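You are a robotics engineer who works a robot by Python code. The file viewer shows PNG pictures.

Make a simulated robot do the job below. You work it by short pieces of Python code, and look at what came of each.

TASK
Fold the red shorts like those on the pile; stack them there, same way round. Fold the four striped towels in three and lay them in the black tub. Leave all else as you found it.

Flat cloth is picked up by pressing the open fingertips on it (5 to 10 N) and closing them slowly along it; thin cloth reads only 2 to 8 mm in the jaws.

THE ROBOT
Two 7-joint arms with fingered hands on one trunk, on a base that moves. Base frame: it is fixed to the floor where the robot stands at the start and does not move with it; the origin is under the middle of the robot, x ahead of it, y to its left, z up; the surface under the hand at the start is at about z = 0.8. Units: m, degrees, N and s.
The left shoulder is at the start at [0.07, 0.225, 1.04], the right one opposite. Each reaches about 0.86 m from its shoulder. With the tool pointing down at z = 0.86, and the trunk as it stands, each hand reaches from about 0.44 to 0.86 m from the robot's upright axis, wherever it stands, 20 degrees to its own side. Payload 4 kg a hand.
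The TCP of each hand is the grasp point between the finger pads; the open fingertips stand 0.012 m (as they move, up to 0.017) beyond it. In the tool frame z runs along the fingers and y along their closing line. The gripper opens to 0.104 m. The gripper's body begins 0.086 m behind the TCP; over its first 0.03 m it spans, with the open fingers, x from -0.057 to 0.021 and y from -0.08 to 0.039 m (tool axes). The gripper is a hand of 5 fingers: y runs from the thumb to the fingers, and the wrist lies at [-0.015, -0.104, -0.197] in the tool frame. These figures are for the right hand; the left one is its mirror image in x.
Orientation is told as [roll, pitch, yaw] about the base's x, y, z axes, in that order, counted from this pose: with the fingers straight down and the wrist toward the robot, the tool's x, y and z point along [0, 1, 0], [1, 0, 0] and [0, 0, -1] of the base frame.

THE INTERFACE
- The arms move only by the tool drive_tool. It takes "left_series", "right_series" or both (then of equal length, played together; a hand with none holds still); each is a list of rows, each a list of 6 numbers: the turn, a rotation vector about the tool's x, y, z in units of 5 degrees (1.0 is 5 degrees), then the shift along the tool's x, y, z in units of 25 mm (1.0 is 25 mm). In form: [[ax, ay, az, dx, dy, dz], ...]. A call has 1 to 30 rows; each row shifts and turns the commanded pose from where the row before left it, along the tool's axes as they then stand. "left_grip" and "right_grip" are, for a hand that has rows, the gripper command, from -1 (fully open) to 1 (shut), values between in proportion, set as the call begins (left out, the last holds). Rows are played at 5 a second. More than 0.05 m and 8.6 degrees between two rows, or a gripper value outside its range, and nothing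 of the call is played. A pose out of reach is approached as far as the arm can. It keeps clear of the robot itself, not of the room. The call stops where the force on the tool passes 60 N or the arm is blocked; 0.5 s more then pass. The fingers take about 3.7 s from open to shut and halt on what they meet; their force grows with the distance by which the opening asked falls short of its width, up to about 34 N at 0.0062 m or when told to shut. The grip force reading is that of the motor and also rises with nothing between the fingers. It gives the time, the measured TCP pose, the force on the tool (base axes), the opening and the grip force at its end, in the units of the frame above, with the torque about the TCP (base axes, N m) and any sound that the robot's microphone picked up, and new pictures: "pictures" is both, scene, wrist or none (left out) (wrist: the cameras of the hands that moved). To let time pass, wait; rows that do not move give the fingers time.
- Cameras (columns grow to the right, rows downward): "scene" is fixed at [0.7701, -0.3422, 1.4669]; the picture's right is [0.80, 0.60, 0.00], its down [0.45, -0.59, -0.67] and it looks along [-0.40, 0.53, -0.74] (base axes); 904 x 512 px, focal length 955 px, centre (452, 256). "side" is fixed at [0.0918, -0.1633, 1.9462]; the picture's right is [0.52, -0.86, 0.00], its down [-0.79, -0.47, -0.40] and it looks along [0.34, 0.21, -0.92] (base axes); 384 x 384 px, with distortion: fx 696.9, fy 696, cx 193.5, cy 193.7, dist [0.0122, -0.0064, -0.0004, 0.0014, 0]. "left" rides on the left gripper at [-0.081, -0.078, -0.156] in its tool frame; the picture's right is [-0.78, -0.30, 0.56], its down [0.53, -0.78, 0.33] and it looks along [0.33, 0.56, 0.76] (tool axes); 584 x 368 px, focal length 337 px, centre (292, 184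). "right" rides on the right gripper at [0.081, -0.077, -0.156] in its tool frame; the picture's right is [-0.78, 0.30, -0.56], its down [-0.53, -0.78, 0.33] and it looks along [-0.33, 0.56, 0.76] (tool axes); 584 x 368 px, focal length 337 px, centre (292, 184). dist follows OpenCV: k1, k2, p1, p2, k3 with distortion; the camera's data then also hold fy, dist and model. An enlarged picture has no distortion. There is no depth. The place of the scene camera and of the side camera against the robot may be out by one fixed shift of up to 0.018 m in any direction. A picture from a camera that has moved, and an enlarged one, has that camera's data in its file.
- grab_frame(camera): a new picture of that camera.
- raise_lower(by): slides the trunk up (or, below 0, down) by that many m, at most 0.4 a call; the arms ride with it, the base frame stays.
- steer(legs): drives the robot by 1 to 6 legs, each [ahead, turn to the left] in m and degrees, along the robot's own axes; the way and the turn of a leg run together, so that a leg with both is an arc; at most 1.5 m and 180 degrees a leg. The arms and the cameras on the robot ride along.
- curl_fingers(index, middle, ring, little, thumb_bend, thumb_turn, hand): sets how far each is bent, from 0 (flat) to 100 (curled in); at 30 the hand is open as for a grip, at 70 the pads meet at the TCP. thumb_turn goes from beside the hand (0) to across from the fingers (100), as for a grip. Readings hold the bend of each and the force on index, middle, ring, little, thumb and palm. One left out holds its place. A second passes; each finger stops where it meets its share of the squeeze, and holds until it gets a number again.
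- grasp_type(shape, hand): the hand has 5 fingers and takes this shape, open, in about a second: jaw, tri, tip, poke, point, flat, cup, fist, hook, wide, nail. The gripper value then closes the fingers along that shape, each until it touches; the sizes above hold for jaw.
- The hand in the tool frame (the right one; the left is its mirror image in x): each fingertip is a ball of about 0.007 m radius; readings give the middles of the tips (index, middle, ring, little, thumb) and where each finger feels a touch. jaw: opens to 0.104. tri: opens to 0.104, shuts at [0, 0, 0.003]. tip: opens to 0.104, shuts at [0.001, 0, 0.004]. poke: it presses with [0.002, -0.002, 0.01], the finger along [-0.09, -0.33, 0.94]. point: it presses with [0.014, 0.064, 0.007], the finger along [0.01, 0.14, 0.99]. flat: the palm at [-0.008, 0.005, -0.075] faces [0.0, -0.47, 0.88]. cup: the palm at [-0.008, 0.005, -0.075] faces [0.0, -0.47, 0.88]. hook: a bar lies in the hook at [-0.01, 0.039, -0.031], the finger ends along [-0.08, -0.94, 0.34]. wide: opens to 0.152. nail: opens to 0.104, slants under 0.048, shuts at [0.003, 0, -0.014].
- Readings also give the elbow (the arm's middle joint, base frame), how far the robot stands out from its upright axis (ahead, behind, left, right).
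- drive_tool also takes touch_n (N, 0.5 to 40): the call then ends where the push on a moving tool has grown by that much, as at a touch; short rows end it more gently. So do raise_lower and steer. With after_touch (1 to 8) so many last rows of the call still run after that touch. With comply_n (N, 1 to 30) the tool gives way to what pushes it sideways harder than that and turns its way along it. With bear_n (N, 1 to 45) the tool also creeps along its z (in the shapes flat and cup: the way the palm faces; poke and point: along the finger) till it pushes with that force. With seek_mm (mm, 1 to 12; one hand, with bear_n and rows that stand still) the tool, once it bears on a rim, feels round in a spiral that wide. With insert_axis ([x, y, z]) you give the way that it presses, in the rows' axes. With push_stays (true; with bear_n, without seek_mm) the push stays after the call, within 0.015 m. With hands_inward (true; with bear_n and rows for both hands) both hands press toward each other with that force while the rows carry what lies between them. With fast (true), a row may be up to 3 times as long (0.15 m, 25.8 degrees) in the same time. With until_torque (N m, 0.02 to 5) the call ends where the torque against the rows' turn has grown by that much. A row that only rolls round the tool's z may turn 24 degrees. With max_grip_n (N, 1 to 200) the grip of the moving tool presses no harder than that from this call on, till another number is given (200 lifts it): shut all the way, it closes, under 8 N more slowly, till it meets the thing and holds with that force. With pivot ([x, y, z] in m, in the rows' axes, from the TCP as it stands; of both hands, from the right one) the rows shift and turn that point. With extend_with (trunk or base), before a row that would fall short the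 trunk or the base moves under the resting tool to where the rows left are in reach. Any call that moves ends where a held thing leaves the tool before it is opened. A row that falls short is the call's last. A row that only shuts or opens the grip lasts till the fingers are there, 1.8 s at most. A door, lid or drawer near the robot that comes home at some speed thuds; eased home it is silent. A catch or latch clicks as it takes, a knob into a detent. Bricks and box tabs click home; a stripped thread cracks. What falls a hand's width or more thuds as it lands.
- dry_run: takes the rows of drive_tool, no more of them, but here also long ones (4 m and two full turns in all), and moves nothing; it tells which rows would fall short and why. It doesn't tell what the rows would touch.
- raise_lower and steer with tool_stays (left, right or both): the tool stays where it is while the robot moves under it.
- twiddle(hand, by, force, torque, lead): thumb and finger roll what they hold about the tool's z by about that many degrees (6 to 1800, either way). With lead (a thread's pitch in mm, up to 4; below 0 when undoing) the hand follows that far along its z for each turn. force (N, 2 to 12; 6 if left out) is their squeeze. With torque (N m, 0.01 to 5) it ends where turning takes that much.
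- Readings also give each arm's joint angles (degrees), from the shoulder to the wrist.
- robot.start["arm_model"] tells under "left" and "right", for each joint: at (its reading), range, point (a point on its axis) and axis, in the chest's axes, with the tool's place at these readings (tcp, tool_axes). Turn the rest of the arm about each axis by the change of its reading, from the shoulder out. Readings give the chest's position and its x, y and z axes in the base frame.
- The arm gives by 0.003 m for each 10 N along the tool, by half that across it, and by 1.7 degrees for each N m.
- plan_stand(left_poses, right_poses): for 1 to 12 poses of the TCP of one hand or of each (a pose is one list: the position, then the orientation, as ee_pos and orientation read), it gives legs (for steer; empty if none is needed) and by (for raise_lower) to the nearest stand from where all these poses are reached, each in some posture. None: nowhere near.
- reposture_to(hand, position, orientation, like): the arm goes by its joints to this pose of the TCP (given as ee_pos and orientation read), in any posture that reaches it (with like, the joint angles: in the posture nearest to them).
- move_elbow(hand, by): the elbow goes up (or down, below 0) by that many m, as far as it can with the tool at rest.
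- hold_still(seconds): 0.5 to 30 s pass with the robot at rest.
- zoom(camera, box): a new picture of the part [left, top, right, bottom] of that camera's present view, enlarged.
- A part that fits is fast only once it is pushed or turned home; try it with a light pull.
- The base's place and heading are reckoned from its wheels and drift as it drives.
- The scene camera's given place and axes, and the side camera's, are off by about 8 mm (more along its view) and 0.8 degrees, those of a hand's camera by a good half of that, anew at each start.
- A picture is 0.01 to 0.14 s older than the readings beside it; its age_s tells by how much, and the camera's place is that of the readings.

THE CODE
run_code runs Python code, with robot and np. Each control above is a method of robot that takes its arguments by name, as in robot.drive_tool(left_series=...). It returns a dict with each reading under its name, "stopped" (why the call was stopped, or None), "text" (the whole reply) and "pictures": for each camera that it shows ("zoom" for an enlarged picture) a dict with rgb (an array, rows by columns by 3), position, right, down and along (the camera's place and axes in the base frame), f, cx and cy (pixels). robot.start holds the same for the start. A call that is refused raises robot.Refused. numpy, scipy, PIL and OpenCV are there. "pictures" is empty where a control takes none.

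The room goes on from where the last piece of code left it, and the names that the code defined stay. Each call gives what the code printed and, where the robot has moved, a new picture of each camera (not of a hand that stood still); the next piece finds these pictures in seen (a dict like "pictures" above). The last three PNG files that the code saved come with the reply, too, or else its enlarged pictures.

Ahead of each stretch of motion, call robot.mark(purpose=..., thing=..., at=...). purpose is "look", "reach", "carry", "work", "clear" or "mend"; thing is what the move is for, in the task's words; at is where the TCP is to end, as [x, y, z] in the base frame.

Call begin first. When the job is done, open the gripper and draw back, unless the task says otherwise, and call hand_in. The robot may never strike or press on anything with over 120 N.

Request:
begin()

```text
The code runs in /workdir/runs/start0.
time_s: 0.0
left_ee_pos: [0.5769, 0.257, 0.9896]
left_orientation: [0.0, 0.0, 0.0]
left_ft_force: [0.0, 0.0, 0.0]
left_ft_torque: [0.0, 0.0, 0.0]
left_width: 0.1037
left_finger_force: 0.1
left_shape: jaw
left_bend: [30.0, 30.0, 30.0, 30.0, 30.0, 97.0]
left_finger forces: [0.0, 0.0, 0.0, 0.0, 0.0, 0.1]
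left_fingertips: [[-0.0052, 0.0582, 0.0027], [0.0111, 0.0591, 0.0037], [0.0278, 0.0598, -0.0005], [0.0427, 0.057, -0.0194], [-0.0006, -0.0594, 0.0018]]
left_joint angles: [79.9, 48.4, -48.7, 102.8, 61.9, -98.3, 41.2]
left_elbow: [0.299, 0.462, 1.012]
right_ee_pos: [0.5464, -0.2717, 0.9287]
right_orientation: [0.0, 0.1, 0.1]
right_ft_force: [0.0, 0.0, 0.0]
right_ft_torque: [0.0, 0.0, 0.0]
right_width: 0.1037
right_finger_force: 0.1
right_shape: jaw
right_bend: [30.0, 30.0, 30.0, 30.0, 30.0, 97.0]
right_finger forces: [0.0, 0.0, 0.0, 0.0, 0.0, 0.0]
right_fingertips: [[0.0063, 0.0573, 0.0024], [-0.0109, 0.0586, 0.004], [-0.0288, 0.0591, -0.0001], [-0.0424, 0.0571, -0.0184], [0.0001, -0.058, 0.0021]]
right_joint angles: [63.6, 52.9, -39.2, 113.0, 57.4, -96.6, 41.8]
right_elbow: [0.264, -0.481, 0.961]
trunk travel left (down, up): [-0.535, 0.405]
robot x, y, heading: [0.0035, -0.001, -0.4]
stands out: [0.65, 0.27, 0.54, 0.56]
chest position: [0.0002, 0.0, 1.0399]
chest axes: [[1.0, 0.0, -0.0002], [0.0, 1.0, 0.0], [0.0002, 0.0, 1.0]]
at 0 s; pictures: scene, right, left, side
```

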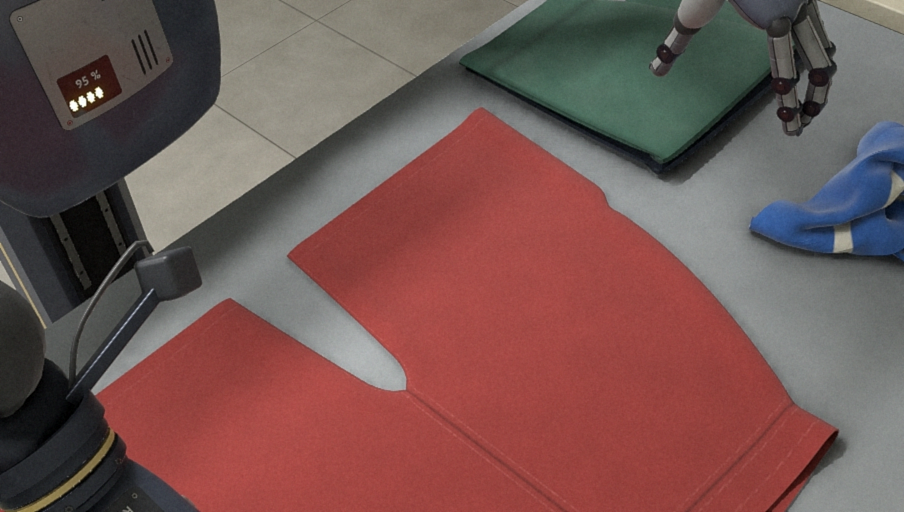

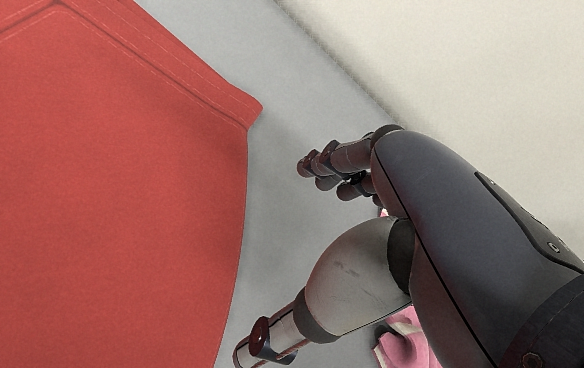

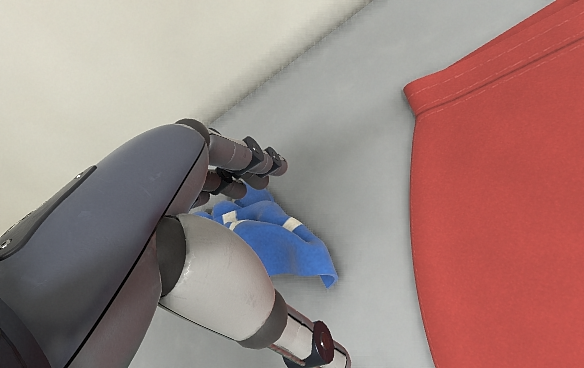

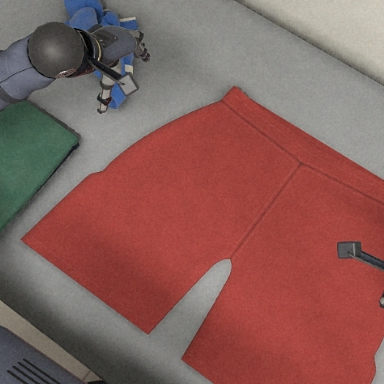

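```python
import numpy as np, cv2, json
from PIL import Image
print(robot.start.keys())
for k,v in robot.start.items():
    if k not in ('pictures','text'): print(k, v)
for c,p in robot.start['pictures'].items():
    print(c, {k:v for k,v in p.items() if k!='rgb'}, p['rgb'].shape)
print([m for m in dir(robot) if not m.startswith('_')])
import os; print(os.getcwd(), os.listdir('.'))
```

```text
dict_keys(['stopped', 'text', 'time_s', 'left_ee_pos', 'left_orientation', 'left_ft_force', 'left_ft_torque', 'left_width', 'left_finger_force', 'left_shape', 'left_bend', 'left_finger forces', 'left_fingertips', 'left_joint angles', 'left_elbow', 'right_ee_pos', 'right_orientation', 'right_ft_force', 'right_ft_torque', 'right_width', 'right_finger_force', 'right_shape', 'right_bend', 'right_finger forces', 'right_fingertips', 'right_joint angles', 'right_elbow', 'trunk travel left (down, up)', 'robot x, y, heading', 'stands out', 'chest position', 'chest axes', 'pictures', 'arm_model'])
stopped None
time_s 0.0
left_ee_pos [0.5769, 0.257, 0.9896]
left_orientation [0.0, 0.0, 0.0]
left_ft_force [0.0, 0.0, 0.0]
left_ft_torque [0.0, 0.0, 0.0]
left_width 0.1037
left_finger_force 0.1
left_shape jaw
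left_bend [30.0, 30.0, 30.0, 30.0, 30.0, 97.0]
left_finger forces [0.0, 0.0, 0.0, 0.0, 0.0, 0.1]
left_fingertips [[-0.0052, 0.0582, 0.0027], [0.0111, 0.0591, 0.0037], [0.0278, 0.0598, -0.0005], [0.0427, 0.057, -0.0194], [-0.0006, -0.0594, 0.0018]]
left_joint angles [79.9, 48.4, -48.7, 102.8, 61.9, -98.3, 41.2]
left_elbow [0.299, 0.462, 1.012]
right_ee_pos [0.5464, -0.2717, 0.9287]
right_orientation [0.0, 0.1, 0.1]
right_ft_force [0.0, 0.0, 0.0]
right_ft_torque [0.0, 0.0, 0.0]
right_width 0.1037
right_finger_force 0.1
right_shape jaw
right_bend [30.0, 30.0, 30.0, 30.0, 30.0, 97.0]
right_finger forces [0.0, 0.0, 0.0, 0.0, 0.0, 0.0]
right_fingertips [[0.0063, 0.0573, 0.0024], [-0.0109, 0.0586, 0.004], [-0.0288, 0.0591, -0.0001], [-0.0424, 0.0571, -0.0184], [0.0001, -0.058, 0.0021]]
right_joint angles [63.6, 52.9, -39.2, 113.0, 57.4, -96.6, 41.8]
right_elbow [0.264, -0.481, 0.961]
trunk travel left (down, up) [-0.535, 0.405]
robot x, y, heading [0.0035, -0.001, -0.4]
stands out [0.65, 0.27, 0.54, 0.56]
chest position [0.0002, 0.0, 1.0399]
chest axes [[1.0, 0.0, -0.0002], [0.0, 1.0, 0.0], [0.0002, 0.0, 1.0]]
arm_model {'left': {'at': [79.86, 48.4, -48.71, 102.8, 61.88, -98.26, 41.24], 'range': [[-66.0, 170.0], [-23.0, 147.0], [-147.0, 147.0], [2.0, 144.0], [-164.0, 164.0], [-115.0, 115.0], [-172.0, 172.0]], 'point': [[0.0698, 0.155, 0.0001], [0.0698, 0.225, 0.0001], [0.1345, 0.299, -0.0115], [0.2989, 0.4618, -0.0274], [0.365, 0.4095, 0.0285], [0.472, 0.272, 0.1472], [0.5051, 0.272, 0.1033]], 'axis': [[0.0, -1.0, 0.0], [0.1759, 0.0, 0.9844], [-0.6536, -0.7478, 0.1168], [0.3535, -0.4381, -0.8265], [-0.5078, 0.6522, -0.5629], [-0.5263, -0.7521, -0.3967], [-0.6021, 0.0002, 0.7984]], 'slides': [False, False, False, False, False, False, False], 'tcp': [0.5765, 0.257, -0.05], 'tool_axes':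 [[-0.0001, 1.0, -0.0003], [1.0, 0.0001, 0.0003], [0.0003, -0.0003, -1.0]]}, 'right': {'at': [63.62, 52.92, -39.2, 113.0, 57.4, -96.64, 41.82], 'range': [[-66.0, 170.0], [-23.0, 147.0], [-147.0, 147.0], [2.0, 144.0], [-164.0, 164.0], [-115.0, 115.0], [-172.0, 172.0]], 'point': [[0.0698, -0.155, 0.0001], [0.0698, -0.225, 0.0001], [0.1233, -0.304, -0.0264], [0.264, -0.4806, -0.0789], [0.3319, -0.4266, -0.0268], [0.4419, -0.287, 0.0865], [0.4749, -0.2869, 0.0425]], 'axis': [[0.0, -1.0, 0.0], [-0.4442, 0.0, -0.8959], [0.5402, -0.7977, -0.2678], [-0.2731, -0.4673, 0.8409], [0.5216, 0.6625, 0.5376], [0.5338, -0.745, 0.4001], [0.6007, 0.0011, -0.7994]], 'slides': [False, False, False, False, False, False, False], 'tcp': [0.546, -0.2717, -0.1109], 'tool_axes': [[-0.001, 1.0, 0.0005], [1.0, 0.001, -0.0013], [-0.0013, 0.0005, -1.0]]}}
scene {'position': array([ 0.7701, -0.3422,  1.4669]), 'right': array([0.7977, 0.6031, 0.    ]), 'down': array([ 0.4491, -0.5939, -0.6675]), 'along': array([-0.4026,  0.5324, -0.7446]), 'f': 955.4, 'cx': 452.0, 'cy': 256.0, 'age_s': 0.09} (512, 904, 3)
right {'position': array([ 0.4695, -0.1908,  1.0848]), 'right': array([ 0.2976, -0.777 ,  0.5547]), 'down': array([-0.7778, -0.5343, -0.331 ]), 'along': array([ 0.5536, -0.333 , -0.7633]), 'f': 337.4, 'cx': 292.0, 'cy': 184.0, 'age_s': 0.048} (368, 584, 3)
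left {'position': array([0.4989, 0.1745, 1.1446]), 'right': array([-0.2973, -0.7755, -0.5569]), 'down': array([-0.7767,  0.5356, -0.3314]), 'along': array([ 0.5553,  0.3341, -0.7616]), 'f': 337.4, 'cx': 292.0, 'cy': 184.0, 'age_s': 0.054} (368, 584, 3)
side {'position': array([ 0.0918, -0.1633,  1.9462]), 'right': array([ 0.5153, -0.857 ,  0.    ]), 'down': array([-0.785 , -0.4719, -0.4013]), 'along': array([ 0.3439,  0.2068, -0.9159]), 'f': 696.9, 'cx': 193.5, 'cy': 193.7, 'fy': 696.0, 'dist': array([ 0.0122, -0.0064, -0.0004,  0.0014,  0.    ]), 'model': 'radial', 'age_s': 0.049} (384, 384, 3)
['Refused', 'start']
/workdir/runs/start0 ['now.json', '.link', '.new', '.mark', '.shown', 'printed.txt', 'pics']
at 0 s; pictures: none, as the robot has not moved
```

```python
from scipy.spatial.transform import Rotation as Rot
def ray(p,u,v):
    x=(u-p['cx'])/p['f']; y=(v-p['cy'])/p.get('fy',p['f'])
    d=np.array(p['along'])+x*np.array(p['right'])+y*np.array(p['down'])
    return np.array(p['position']),d/np.linalg.norm(d)
def px2w(p,u,v,z=0.8):
    o,d=ray(p,u,v); t=(z-o[2])/d[2]; return o+t*d
def w2px(p,P):
    P=np.asarray(P,float); d=P-np.array(p['position'])
    z=d@np.array(p['along'])
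    return np.stack([p['cx']+p['f']*(d@np.array(p['right']))/z, p['cy']+p.get('fy',p['f'])*(d@np.array(p['down']))/z],-1), z
def ortho(p,xr=(0.1,1.0),yr=(-0.7,0.7),z=0.8,res=0.0015,grid=True):
    xs=np.arange(xr[1],xr[0],-res); ys=np.arange(yr[1],yr[0],-res)
    X,Y=np.meshgrid(xs,ys,indexing='ij')
    P=np.stack([X,Y,np.full_like(X,z)],-1)
    uv,zz=w2px(p,P)
    uv[zz<=0.01]=-100
    im=cv2.remap(np.ascontiguousarray(p['rgb']),uv[...,0].astype(np.float32),uv[...,1].astype(np.float32),cv2.INTER_LINEAR)
    if grid: im=drawgrid(im,xr,yr,res)
    return im
def drawgrid(im,xr,yr,res,step=0.1):
    im=im.copy(); ov=im.copy()
    for x in np.arange(np.ceil(xr[0]/step-1e-6)*step,xr[1]+1e-6,step):
        r=int(round((xr[1]-x)/res)); cv2.line(ov,(0,r),(im.shape[1],r),(255,255,0),1)
    for y in np.arange(np.ceil(yr[0]/step-1e-6)*step,yr[1]+1e-6,step):
        c=int(round((yr[1]-y)/res)); cv2.line(ov,(c,0),(c,im.shape[0]),(255,255,0),1)
    im=cv2.addWeighted(im,0.7,ov,0.3,0)
    for x in np.arange(np.ceil(xr[0]/step-1e-6)*step,xr[1]+1e-6,step):
        r=int(round((xr[1]-x)/res)); cv2.putText(im,'%.2f'%x,(2,r-2),0,0.4,(255,255,0),1)
    for y in np.arange(np.ceil(yr[0]/step-1e-6)*step,yr[1]+1e-6,step):
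        c=int(round((yr[1]-y)/res)); cv2.putText(im,'%.2f'%y,(c+2,12),0,0.4,(255,255,0),1)
    return im
def save(im,name): Image.fromarray(im).save(name)
S=robot.start['pictures']
save(ortho(S['scene']),'a.png'); save(ortho(S['side']),'b.png')
save(np.vstack([ortho(S['left'],res=0.002),ortho(S['right'],res=0.002)]),'c.png')
```

```text
at 0 s; pictures: a.png, b.png, c.png
```

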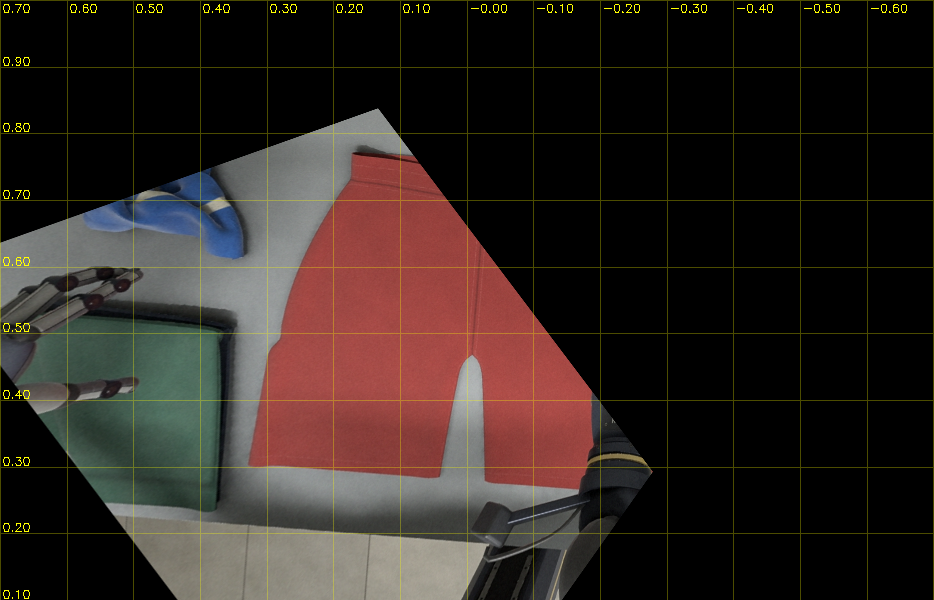

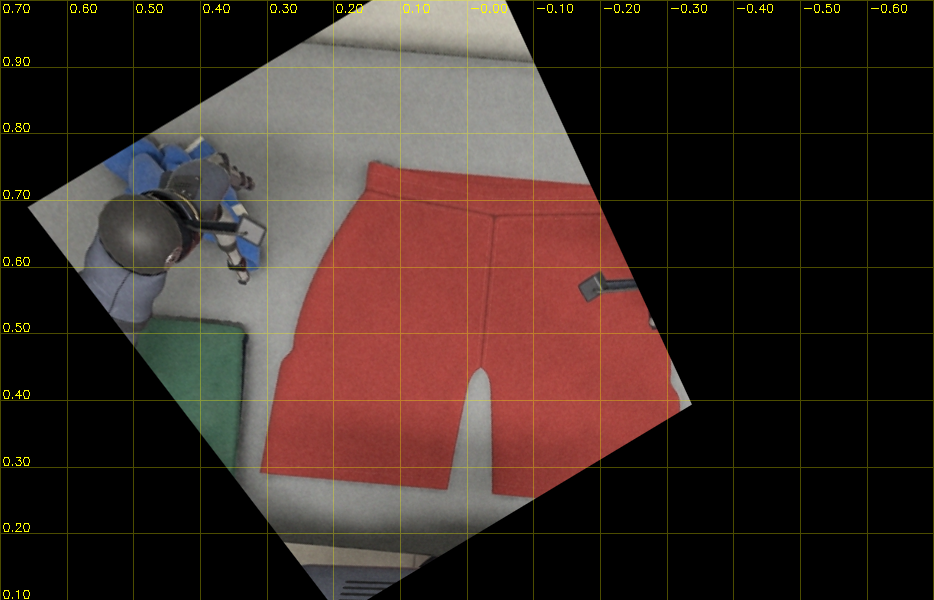

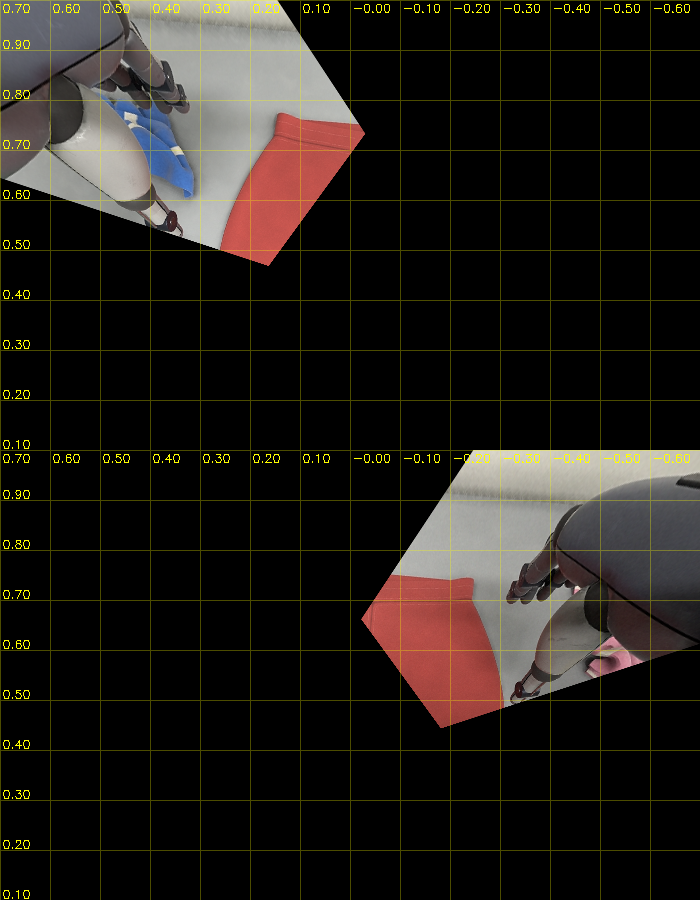

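```python
z=robot.zoom(camera='scene',box=[440,0,800,200]); save(z['pictures']['zoom']['rgb'],'a.png'); print(z['pictures']['zoom']['rgb'].shape)
z=robot.zoom(camera='side',box=[0,90,130,240]); save(z['pictures']['zoom']['rgb'],'b.png')
z=robot.zoom(camera='scene',box=[580,90,760,190]); save(z['pictures']['zoom']['rgb'],'c.png')
```

```text
(512, 904, 3)
at 0 s; pictures: a.png, b.png, c.png
```

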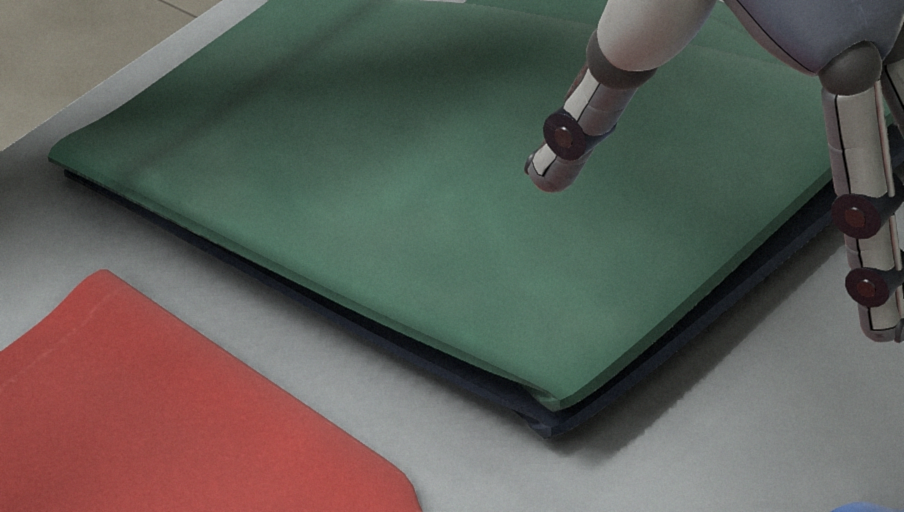

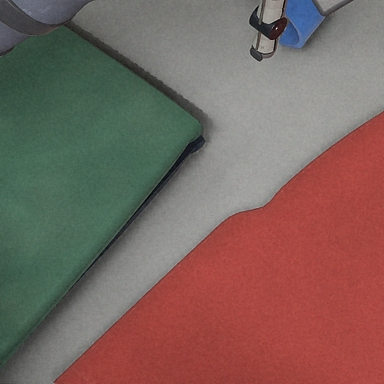

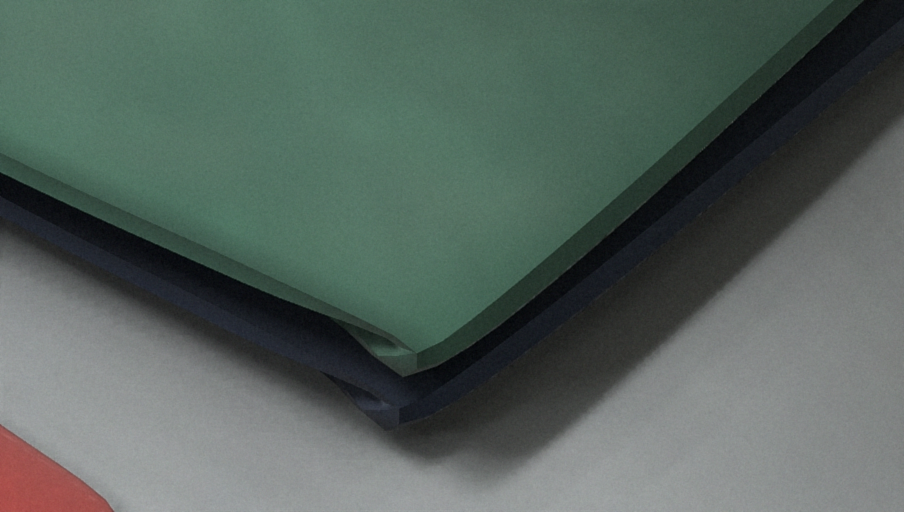

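```python
R0=np.array([[0,1,0],[1,0,0],[0,0,-1.]]).T
def rpy2R(o): return Rot.from_euler('xyz',o,degrees=True).as_matrix()@R0
def R2rpy(R): return Rot.from_matrix(R@R0.T).as_euler('xyz',degrees=True)
st=dict(robot.start)
def upd(r):
    global st
    for k,v in r.items():
        if k not in ('pictures',): st[k]=v
    return r
def pose(h): return np.array(st[h+'_ee_pos'],float), rpy2R(st[h+'_orientation'])
def asR(o):
    o=np.asarray(o,float); return o if o.shape==(3,3) else rpy2R(o)
def rows_from(p,R,poses):
    rows=[]
    for q,Q in poses:
        d=R.T@(q-p)/0.025; a=Rot.from_matrix(R.T@Q).as_rotvec(degrees=True)/5
        rows.append([float(x) for x in (*a,*d)]); p,R=q,Q
    return rows
def nsteps(p,R,q,Q,ds=0.04,da=7.5):
    return max(1,int(np.ceil(np.linalg.norm(q-p)/ds)),int(np.ceil(np.degrees(Rot.from_matrix(R.T@Q).magnitude())/da)))
def lerp(p,R,q,Q,n):
    rv=Rot.from_matrix(R.T@Q).as_rotvec()
    return [(p+(q-p)*t, R@Rot.from_rotvec(rv*t).as_matrix()) for t in np.arange(1,n+1)/n]
def plan(way,ds=0.04,da=7.5,start=None):
    # way: {hand:[(pos,ori),...]} same number of waypoints for each hand
    cur={h:(start[h] if start else pose(h)) for h in way}; s0=dict(cur)
    out={h:[] for h in way}
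    for i in range(len(next(iter(way.values())))):
        tg={h:(np.array(way[h][i][0],float),asR(way[h][i][1])) for h in way}
        n=max(nsteps(*cur[h],*tg[h],ds,da) for h in way)
        for h in way: out[h]+=lerp(*cur[h],*tg[h],n); cur[h]=tg[h]
    return {h+'_series':rows_from(*s0[h],out[h]) for h in way}
def brief(r):
    print('stopped:',r.get('stopped'),'t',r.get('time_s'))
    for h in ('left','right'):
        if h+'_ee_pos' in r: print(' ',h,r[h+'_ee_pos'],r[h+'_orientation'],'F',r[h+'_ft_force'],'w',r[h+'_width'],'gf',r[h+'_finger_force'],'ff',r.get(h+'_finger forces'),'q',r.get(h+'_joint angles'),'elb',r.get(h+'_elbow'))
    print('  chest',r.get('chest position'),'base',r.get('robot x, y, heading'))
CAM={}
for h in ('left','right'):
    p,R=pose(h); c=S[h]
    CAM[h]=dict(position=R.T@(c['position']-p),right=R.T@c['right'],down=R.T@c['down'],along=R.T@c['along'])
def camat(h,p,o):
    R=asR(o); c=CAM[h]
    return dict(position=np.array(p)+R@c['position'],right=R@c['right'],down=R@c['down'],along=R@c['along'],f=337.4,cx=292.,cy=184.)
mask=np.full((368,584,3),200,np.uint8)
cv2.fillPoly(mask,[np.array([[0,205],[130,130],[200,118],[290,160],[270,190],[215,215],[280,290],[352,355],[352,368],[0,368]])],(60,60,60))
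MASK={'left':mask,'right':mask[:,::-1].copy()}
def cover(h,p,o,**k):
    c=camat(h,p,o); c['rgb']=MASK[h]; return ortho(c,**k)
kw=dict(xr=(-0.3,1.1),yr=(-1.6,1.6),res=0.004)
ims=[]
for p,o in [((0.45,0.42,1.25),(0,0,45)),((0.45,0.42,1.25),(0,-15,70)),((0.45,0.42,1.25),(0,-25,80))]:
    ims.append(cover('left',p,o,**kw))
    pl=plan({'left':[(p,o)],'right':[((p[0],-p[1],p[2]),(-o[0],o[1],-o[2]))]})
    print(robot.dry_run(**pl)['text'])
save(np.vstack(ims),'a.png')
```

```text
every row is in reach
left fingertips at the last pose, as now bent (base frame): [[0.495, 0.457, 1.247], [0.484, 0.469, 1.246], [0.472, 0.482, 1.25], [0.46, 0.491, 1.269], [0.408, 0.378, 1.248]]
right fingertips at the last pose, as now bent (base frame): [[0.495, -0.457, 1.247], [0.484, -0.47, 1.246], [0.472, -0.482, 1.25], [0.46, -0.491, 1.269], [0.408, -0.378, 1.248]]
every row is in reach
left fingertips at the last pose, as now bent (base frame): [[0.475, 0.471, 1.262], [0.459, 0.478, 1.261], [0.443, 0.484, 1.266], [0.426, 0.482, 1.283], [0.43, 0.367, 1.233]]
right fingertips at the last pose, as now bent (base frame): [[0.475, -0.471, 1.262], [0.459, -0.478, 1.261], [0.443, -0.483, 1.265], [0.426, -0.482, 1.283], [0.43, -0.367, 1.233]]
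every row is in reach
left fingertips at the last pose, as now bent (base frame): [[0.465, 0.472, 1.272], [0.449, 0.477, 1.271], [0.432, 0.479, 1.275], [0.415, 0.471, 1.291], [0.441, 0.368, 1.223]]
right fingertips at the last pose, as now bent (base frame): [[0.465, -0.472, 1.272], [0.448, -0.476, 1.271], [0.431, -0.478, 1.275], [0.415, -0.47, 1.291], [0.44, -0.368, 1.223]]
at 0 s; pictures: scene, side, a.png
```

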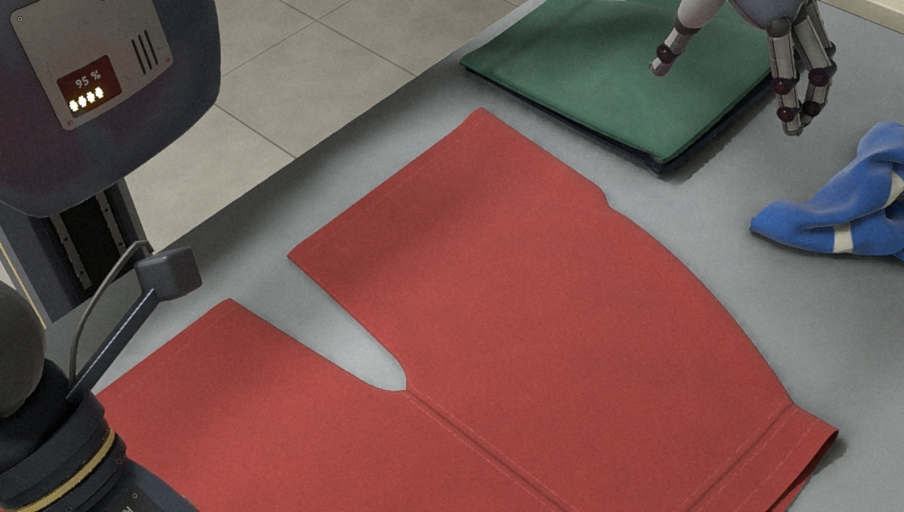

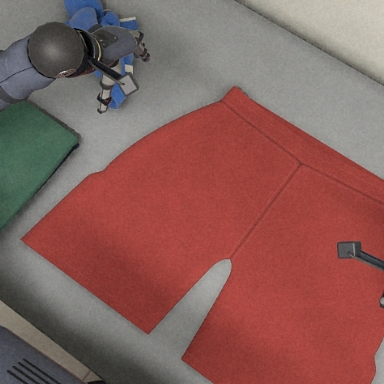

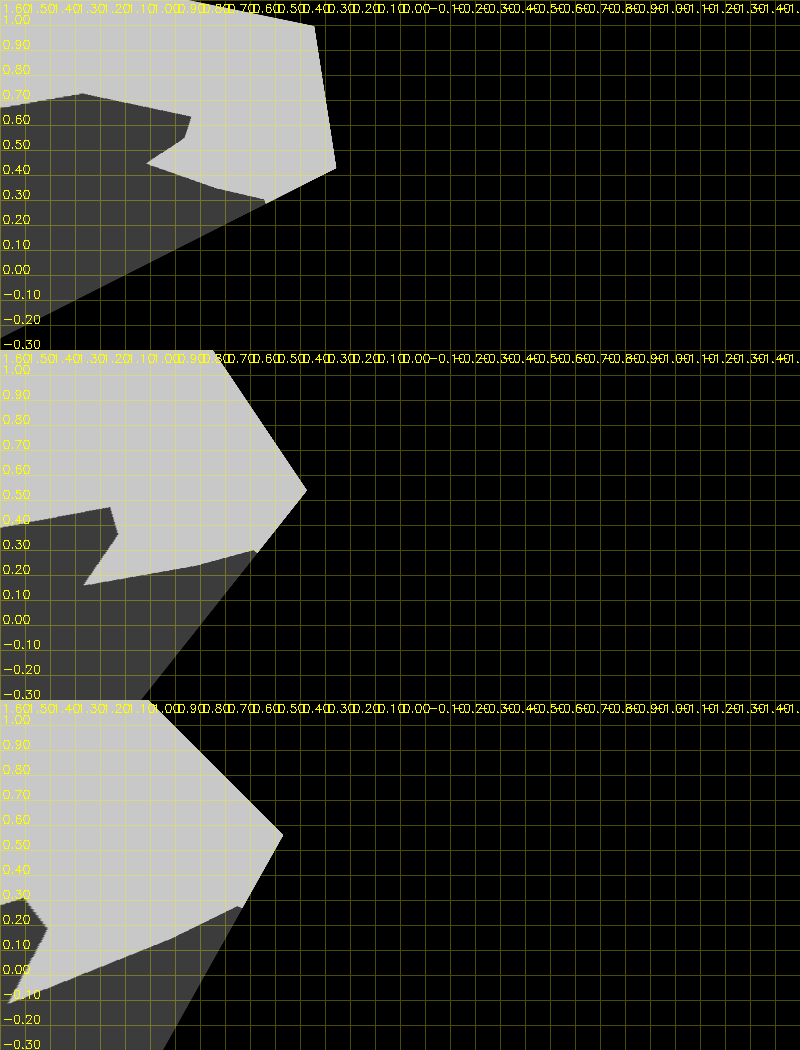

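```python
kw=dict(xr=(-0.1,1.1),yr=(-0.4,1.6),res=0.004)
ims=[]
for p,o in [((0.42,0.30,1.25),(0,0,65)),((0.40,0.30,1.25),(0,0,80)),((0.40,0.28,1.25),(0,-10,80))]:
    ims.append(cover('left',p,o,**kw))
    pl=plan({'left':[(p,o)],'right':[((p[0],-p[1],p[2]),(-o[0],o[1],-o[2]))]})
    print(robot.dry_run(**pl)['text'][:300])
save(np.vstack(ims),'a.png')
```

```text
every row is in reach
left fingertips at the last pose, as now bent (base frame): [[0.45, 0.35, 1.247], [0.435, 0.358, 1.246], [0.42, 0.366, 1.25], [0.405, 0.37, 1.269], [0.395, 0.246, 1.248]]
right fingertips at the last pose, as now bent (base frame): [[0.45, -0.35, 1.247], [0.435, -0.358, 1.246],
left hand would fall short: row 11 (row 11: joint 1, 6 at its end (1 is at the shoulder); short by 0.03 m and 7.0 degrees; the last pose is in reach with the trunk moved by 0.1 m; with extend_with the robot looks for a place from which the rows are in reach)
right hand would fall short: row 11 (row 
left hand would fall short: row 11 (row 11: joint 1, 6 at its end (1 is at the shoulder); short by 0.028 m and 7.0 degrees; the last pose is in reach with the trunk moved by 0.1 m; with extend_with the robot looks for a place from which the rows are in reach)
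right hand would fall short: row 10, 11
at 0 s; pictures: scene, side, a.png
```

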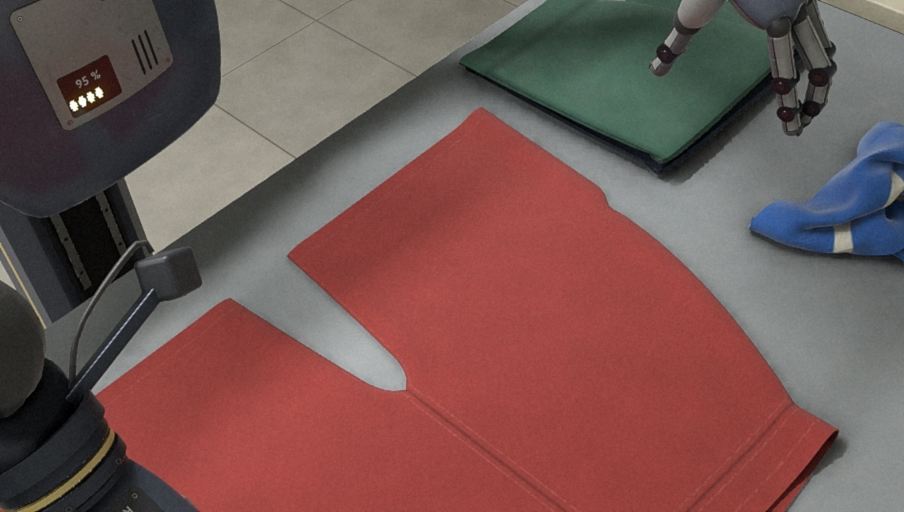

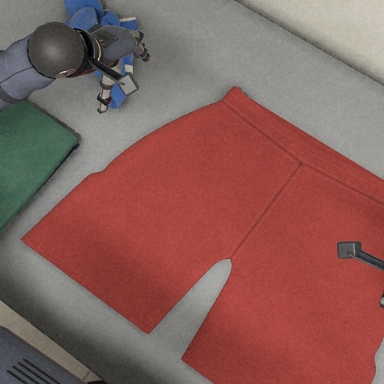

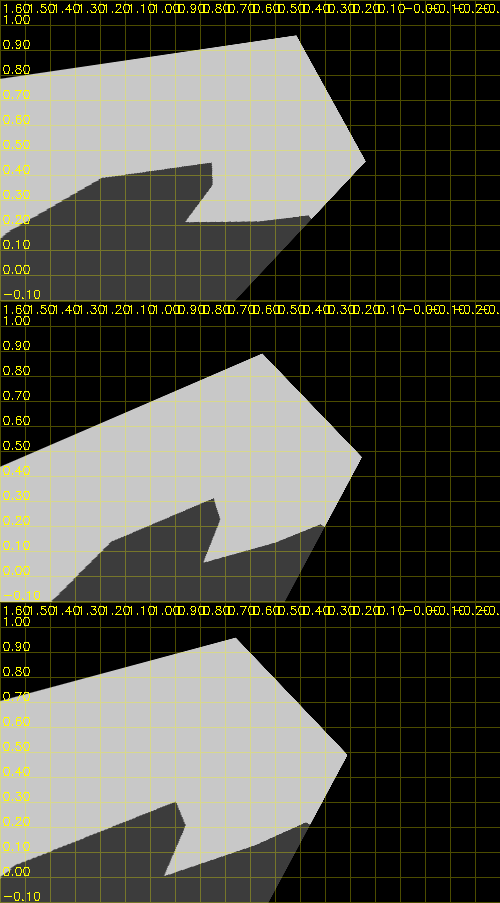

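```python
robot.mark(purpose='look',thing='the pile, the striped towels and the black tub',at=[0.42,0.30,1.27])
r=upd(robot.raise_lower(by=0.15)); brief(r)
pl=plan({'left':[((0.42,0.30,1.27),(0,0,65))],'right':[((0.42,-0.30,1.27),(0,0,-65))]})
r=upd(robot.drive_tool(**pl,pictures='both')); brief(r)
L1=r['pictures']
save(np.hstack([ortho(L1['left'],xr=(0,1.1),yr=(0,1.5),res=0.002),ortho(L1['right'],xr=(0,1.1),yr=(-1.5,0),res=0.002)]),'a.png')
```

```text
stopped: None t 2.3
  left [0.5775, 0.257, 1.1385] [0.0, 0.0, 0.0] F [2.0, -0.2, 0.1] w 0.1037 gf 0.0 ff [0.0, 0.0, 0.0, 0.0, 0.0, 0.1] q [79.2, 48.3, -48.3, 103.0, 61.5, -98.2, 41.2] elb [0.299, 0.462, 1.162]
  right [0.547, -0.2717, 1.0773] [0.0, 0.1, 0.1] F [2.4, -1.6, -1.4] w 0.1037 gf 0.1 ff [0.0, 0.1, 0.0, 0.0, 0.1, 0.1] q [63.0, 52.9, -39.0, 113.1, 57.0, -96.4, 41.8] elb [0.263, -0.481, 1.111]
  chest [0.0006, -0.0, 1.1919] base [0.0035, -0.001, -0.4]
stopped: None t 4.9
  left [0.419, 0.3, 1.2709] [-0.1, -0.1, 64.9] F [0.7, 1.3, 0.7] w 0.1037 gf 0.1 ff [0.1, 0.1, 0.0, 0.0, 0.1, 0.1] q [155.9, 46.8, -118.5, 109.5, 101.6, -115.1, 109.4] elb [0.176, 0.453, 1.404]
  right [0.4191, -0.3004, 1.2712] [0.0, 0.2, -65.1] F [0.1, -1.8, -1.5] w 0.1037 gf 0.0 ff [0.0, 0.0, 0.0, 0.1, 0.1, 0.0] q [155.9, 46.8, -118.5, 109.2, 101.8, -115.2, 109.4] elb [0.176, -0.453, 1.404]
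  chest [0.0001, 0.0, 1.1902] base [0.0035, -0.001, -0.4]
at 5 s; pictures: scene, right, left, side, a.png
```

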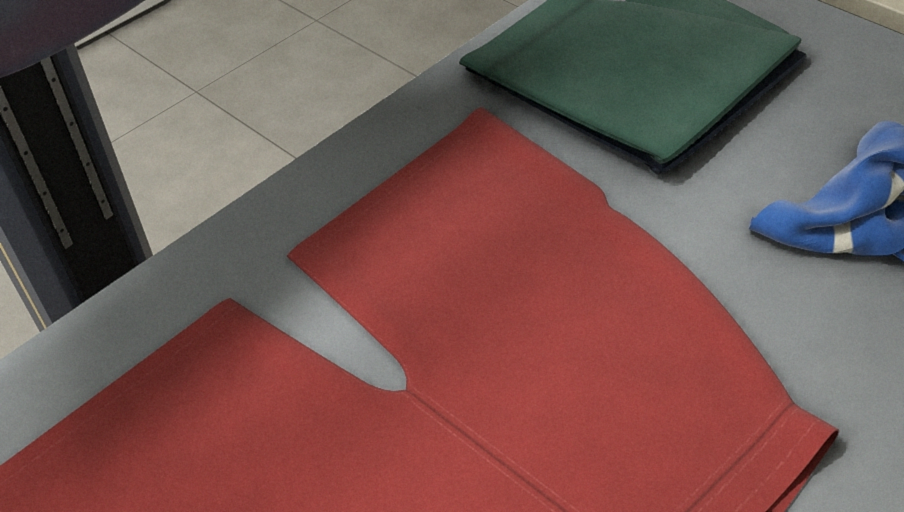

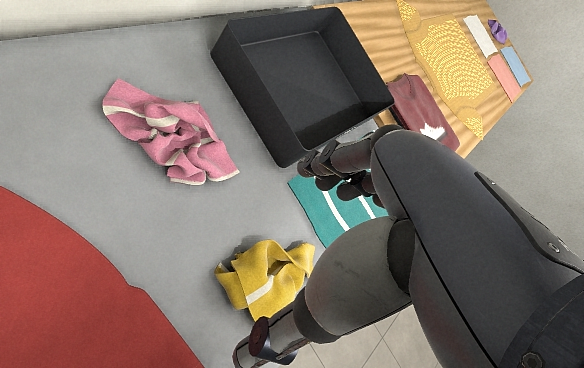

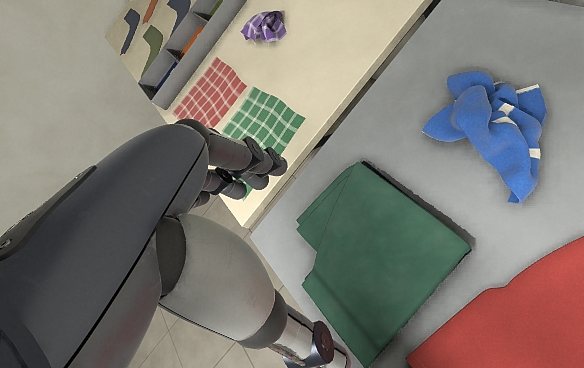

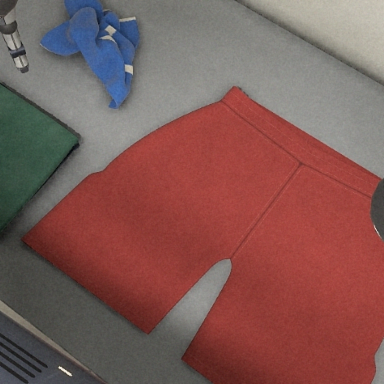

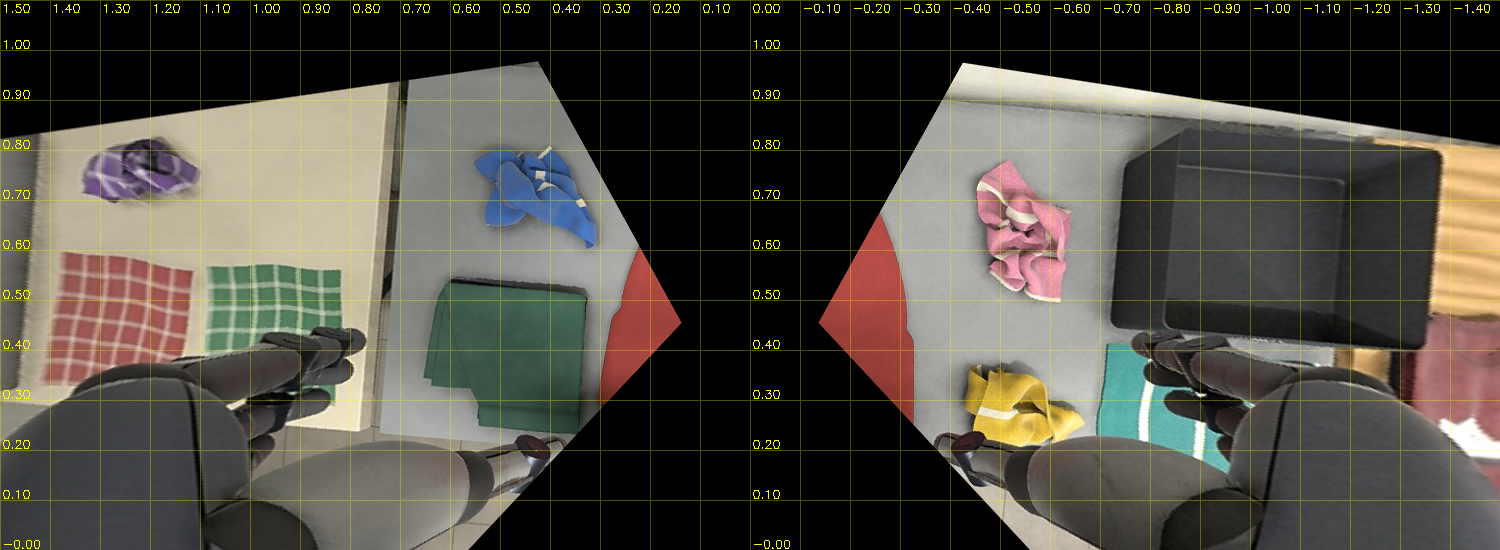

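```python
def zoom(cam,box,name=None):
    z=robot.zoom(camera=cam,box=box)['pictures']['zoom']
    if name: save(z['rgb'],name)
    return z
zp=zoom('left',[230,150,560,358]); print(zp['rgb'].shape,{k:v for k,v in zp.items() if k!='rgb'})
save(cv2.resize(zp['rgb'],None,fx=2,fy=2,interpolation=cv2.INTER_CUBIC),'a.png')
zr=zoom('right',[200,160,420,320]); save(cv2.resize(zr['rgb'],None,fx=2,fy=2,interpolation=cv2.INTER_CUBIC),'b.png')
zs=zoom('scene',[450,0,830,190],'c.png')
```

```text
(368, 584, 3) {'position': array([0.459 , 0.1942, 1.4259]), 'right': array([ 0.5778, -0.5968, -0.5567]), 'down': array([-0.8136, -0.4759, -0.3341]), 'along': array([-0.0656,  0.646 , -0.7605]), 'f': 597.0, 'cx': 109.8, 'cy': 60.2, 'age_s': 0.054}
at 5 s; pictures: a.png, b.png, c.png
```

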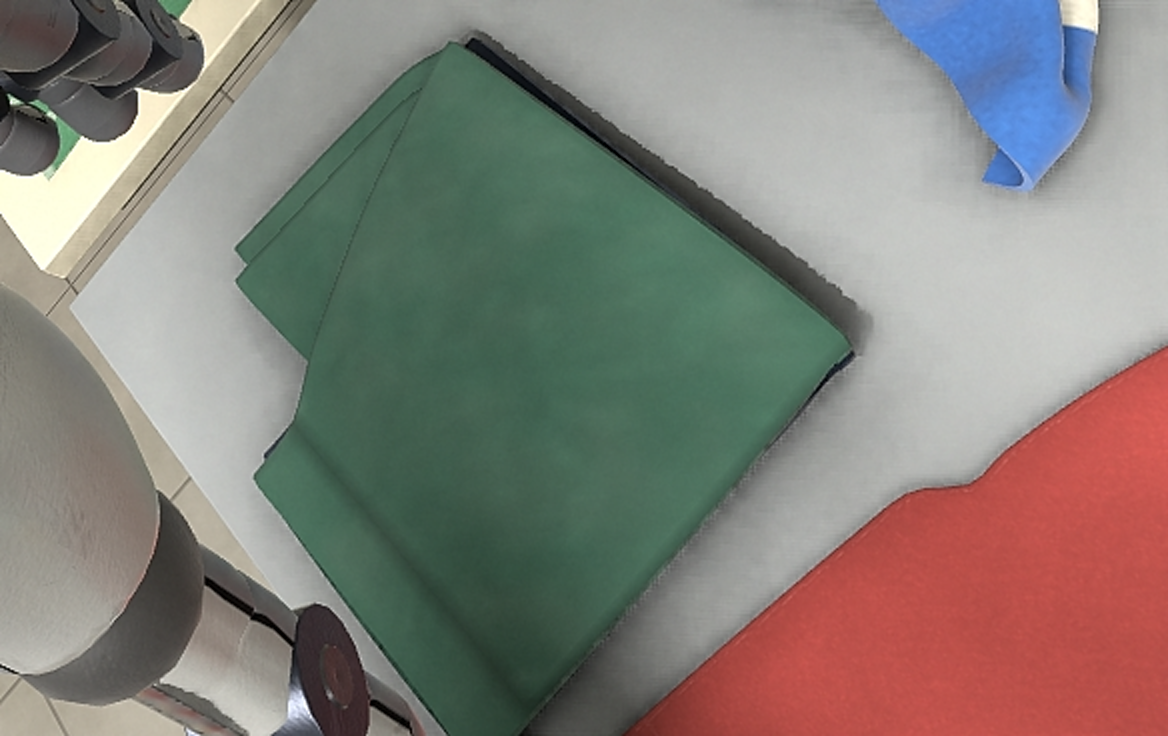

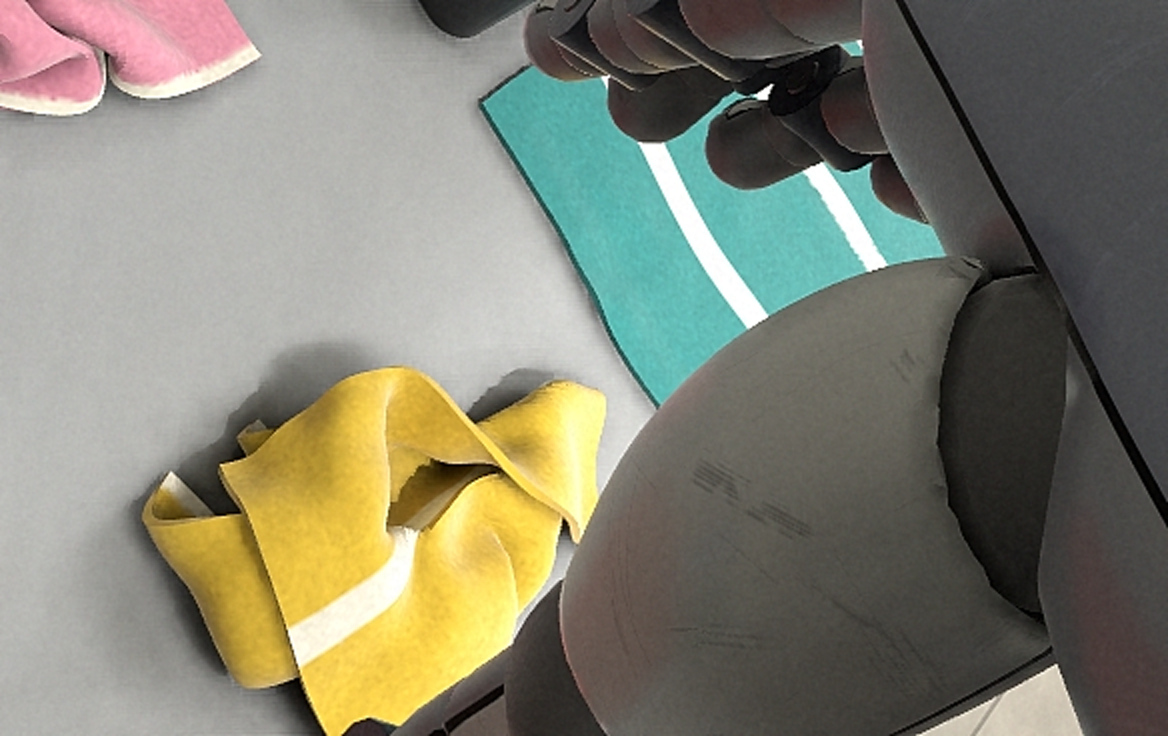

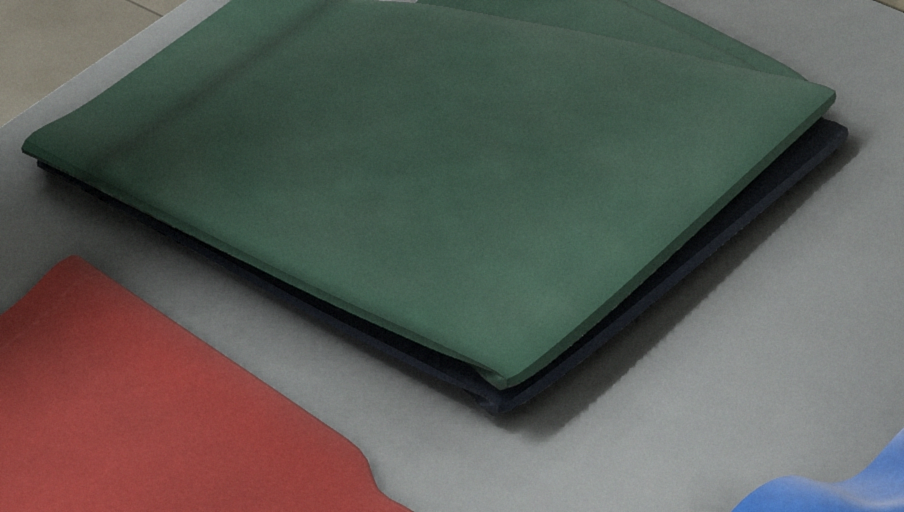

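```python
def enh(im,lo=1,hi=99):
    g=im.astype(np.float32); a,b=np.percentile(g[g.sum(-1)>0],[lo,hi]); return np.clip((g-a)/(b-a)*255,0,255).astype(np.uint8)
zp2=zoom('left',[260,150,500,368])
o=ortho(zp2,xr=(0.18,0.60),yr=(0.26,0.72),z=0.83,res=0.0005); save(o,'a.png')
z1=zoom('left',[285,150,395,290]); save(cv2.resize(enh(z1['rgb']),None,fx=2,fy=2,interpolation=cv2.INTER_CUBIC),'b.png')
z2=zoom('scene',[450,0,620,110]); save(enh(z2['rgb']),'c.png')
```

```text
at 5 s; pictures: a.png, b.png, c.png
```

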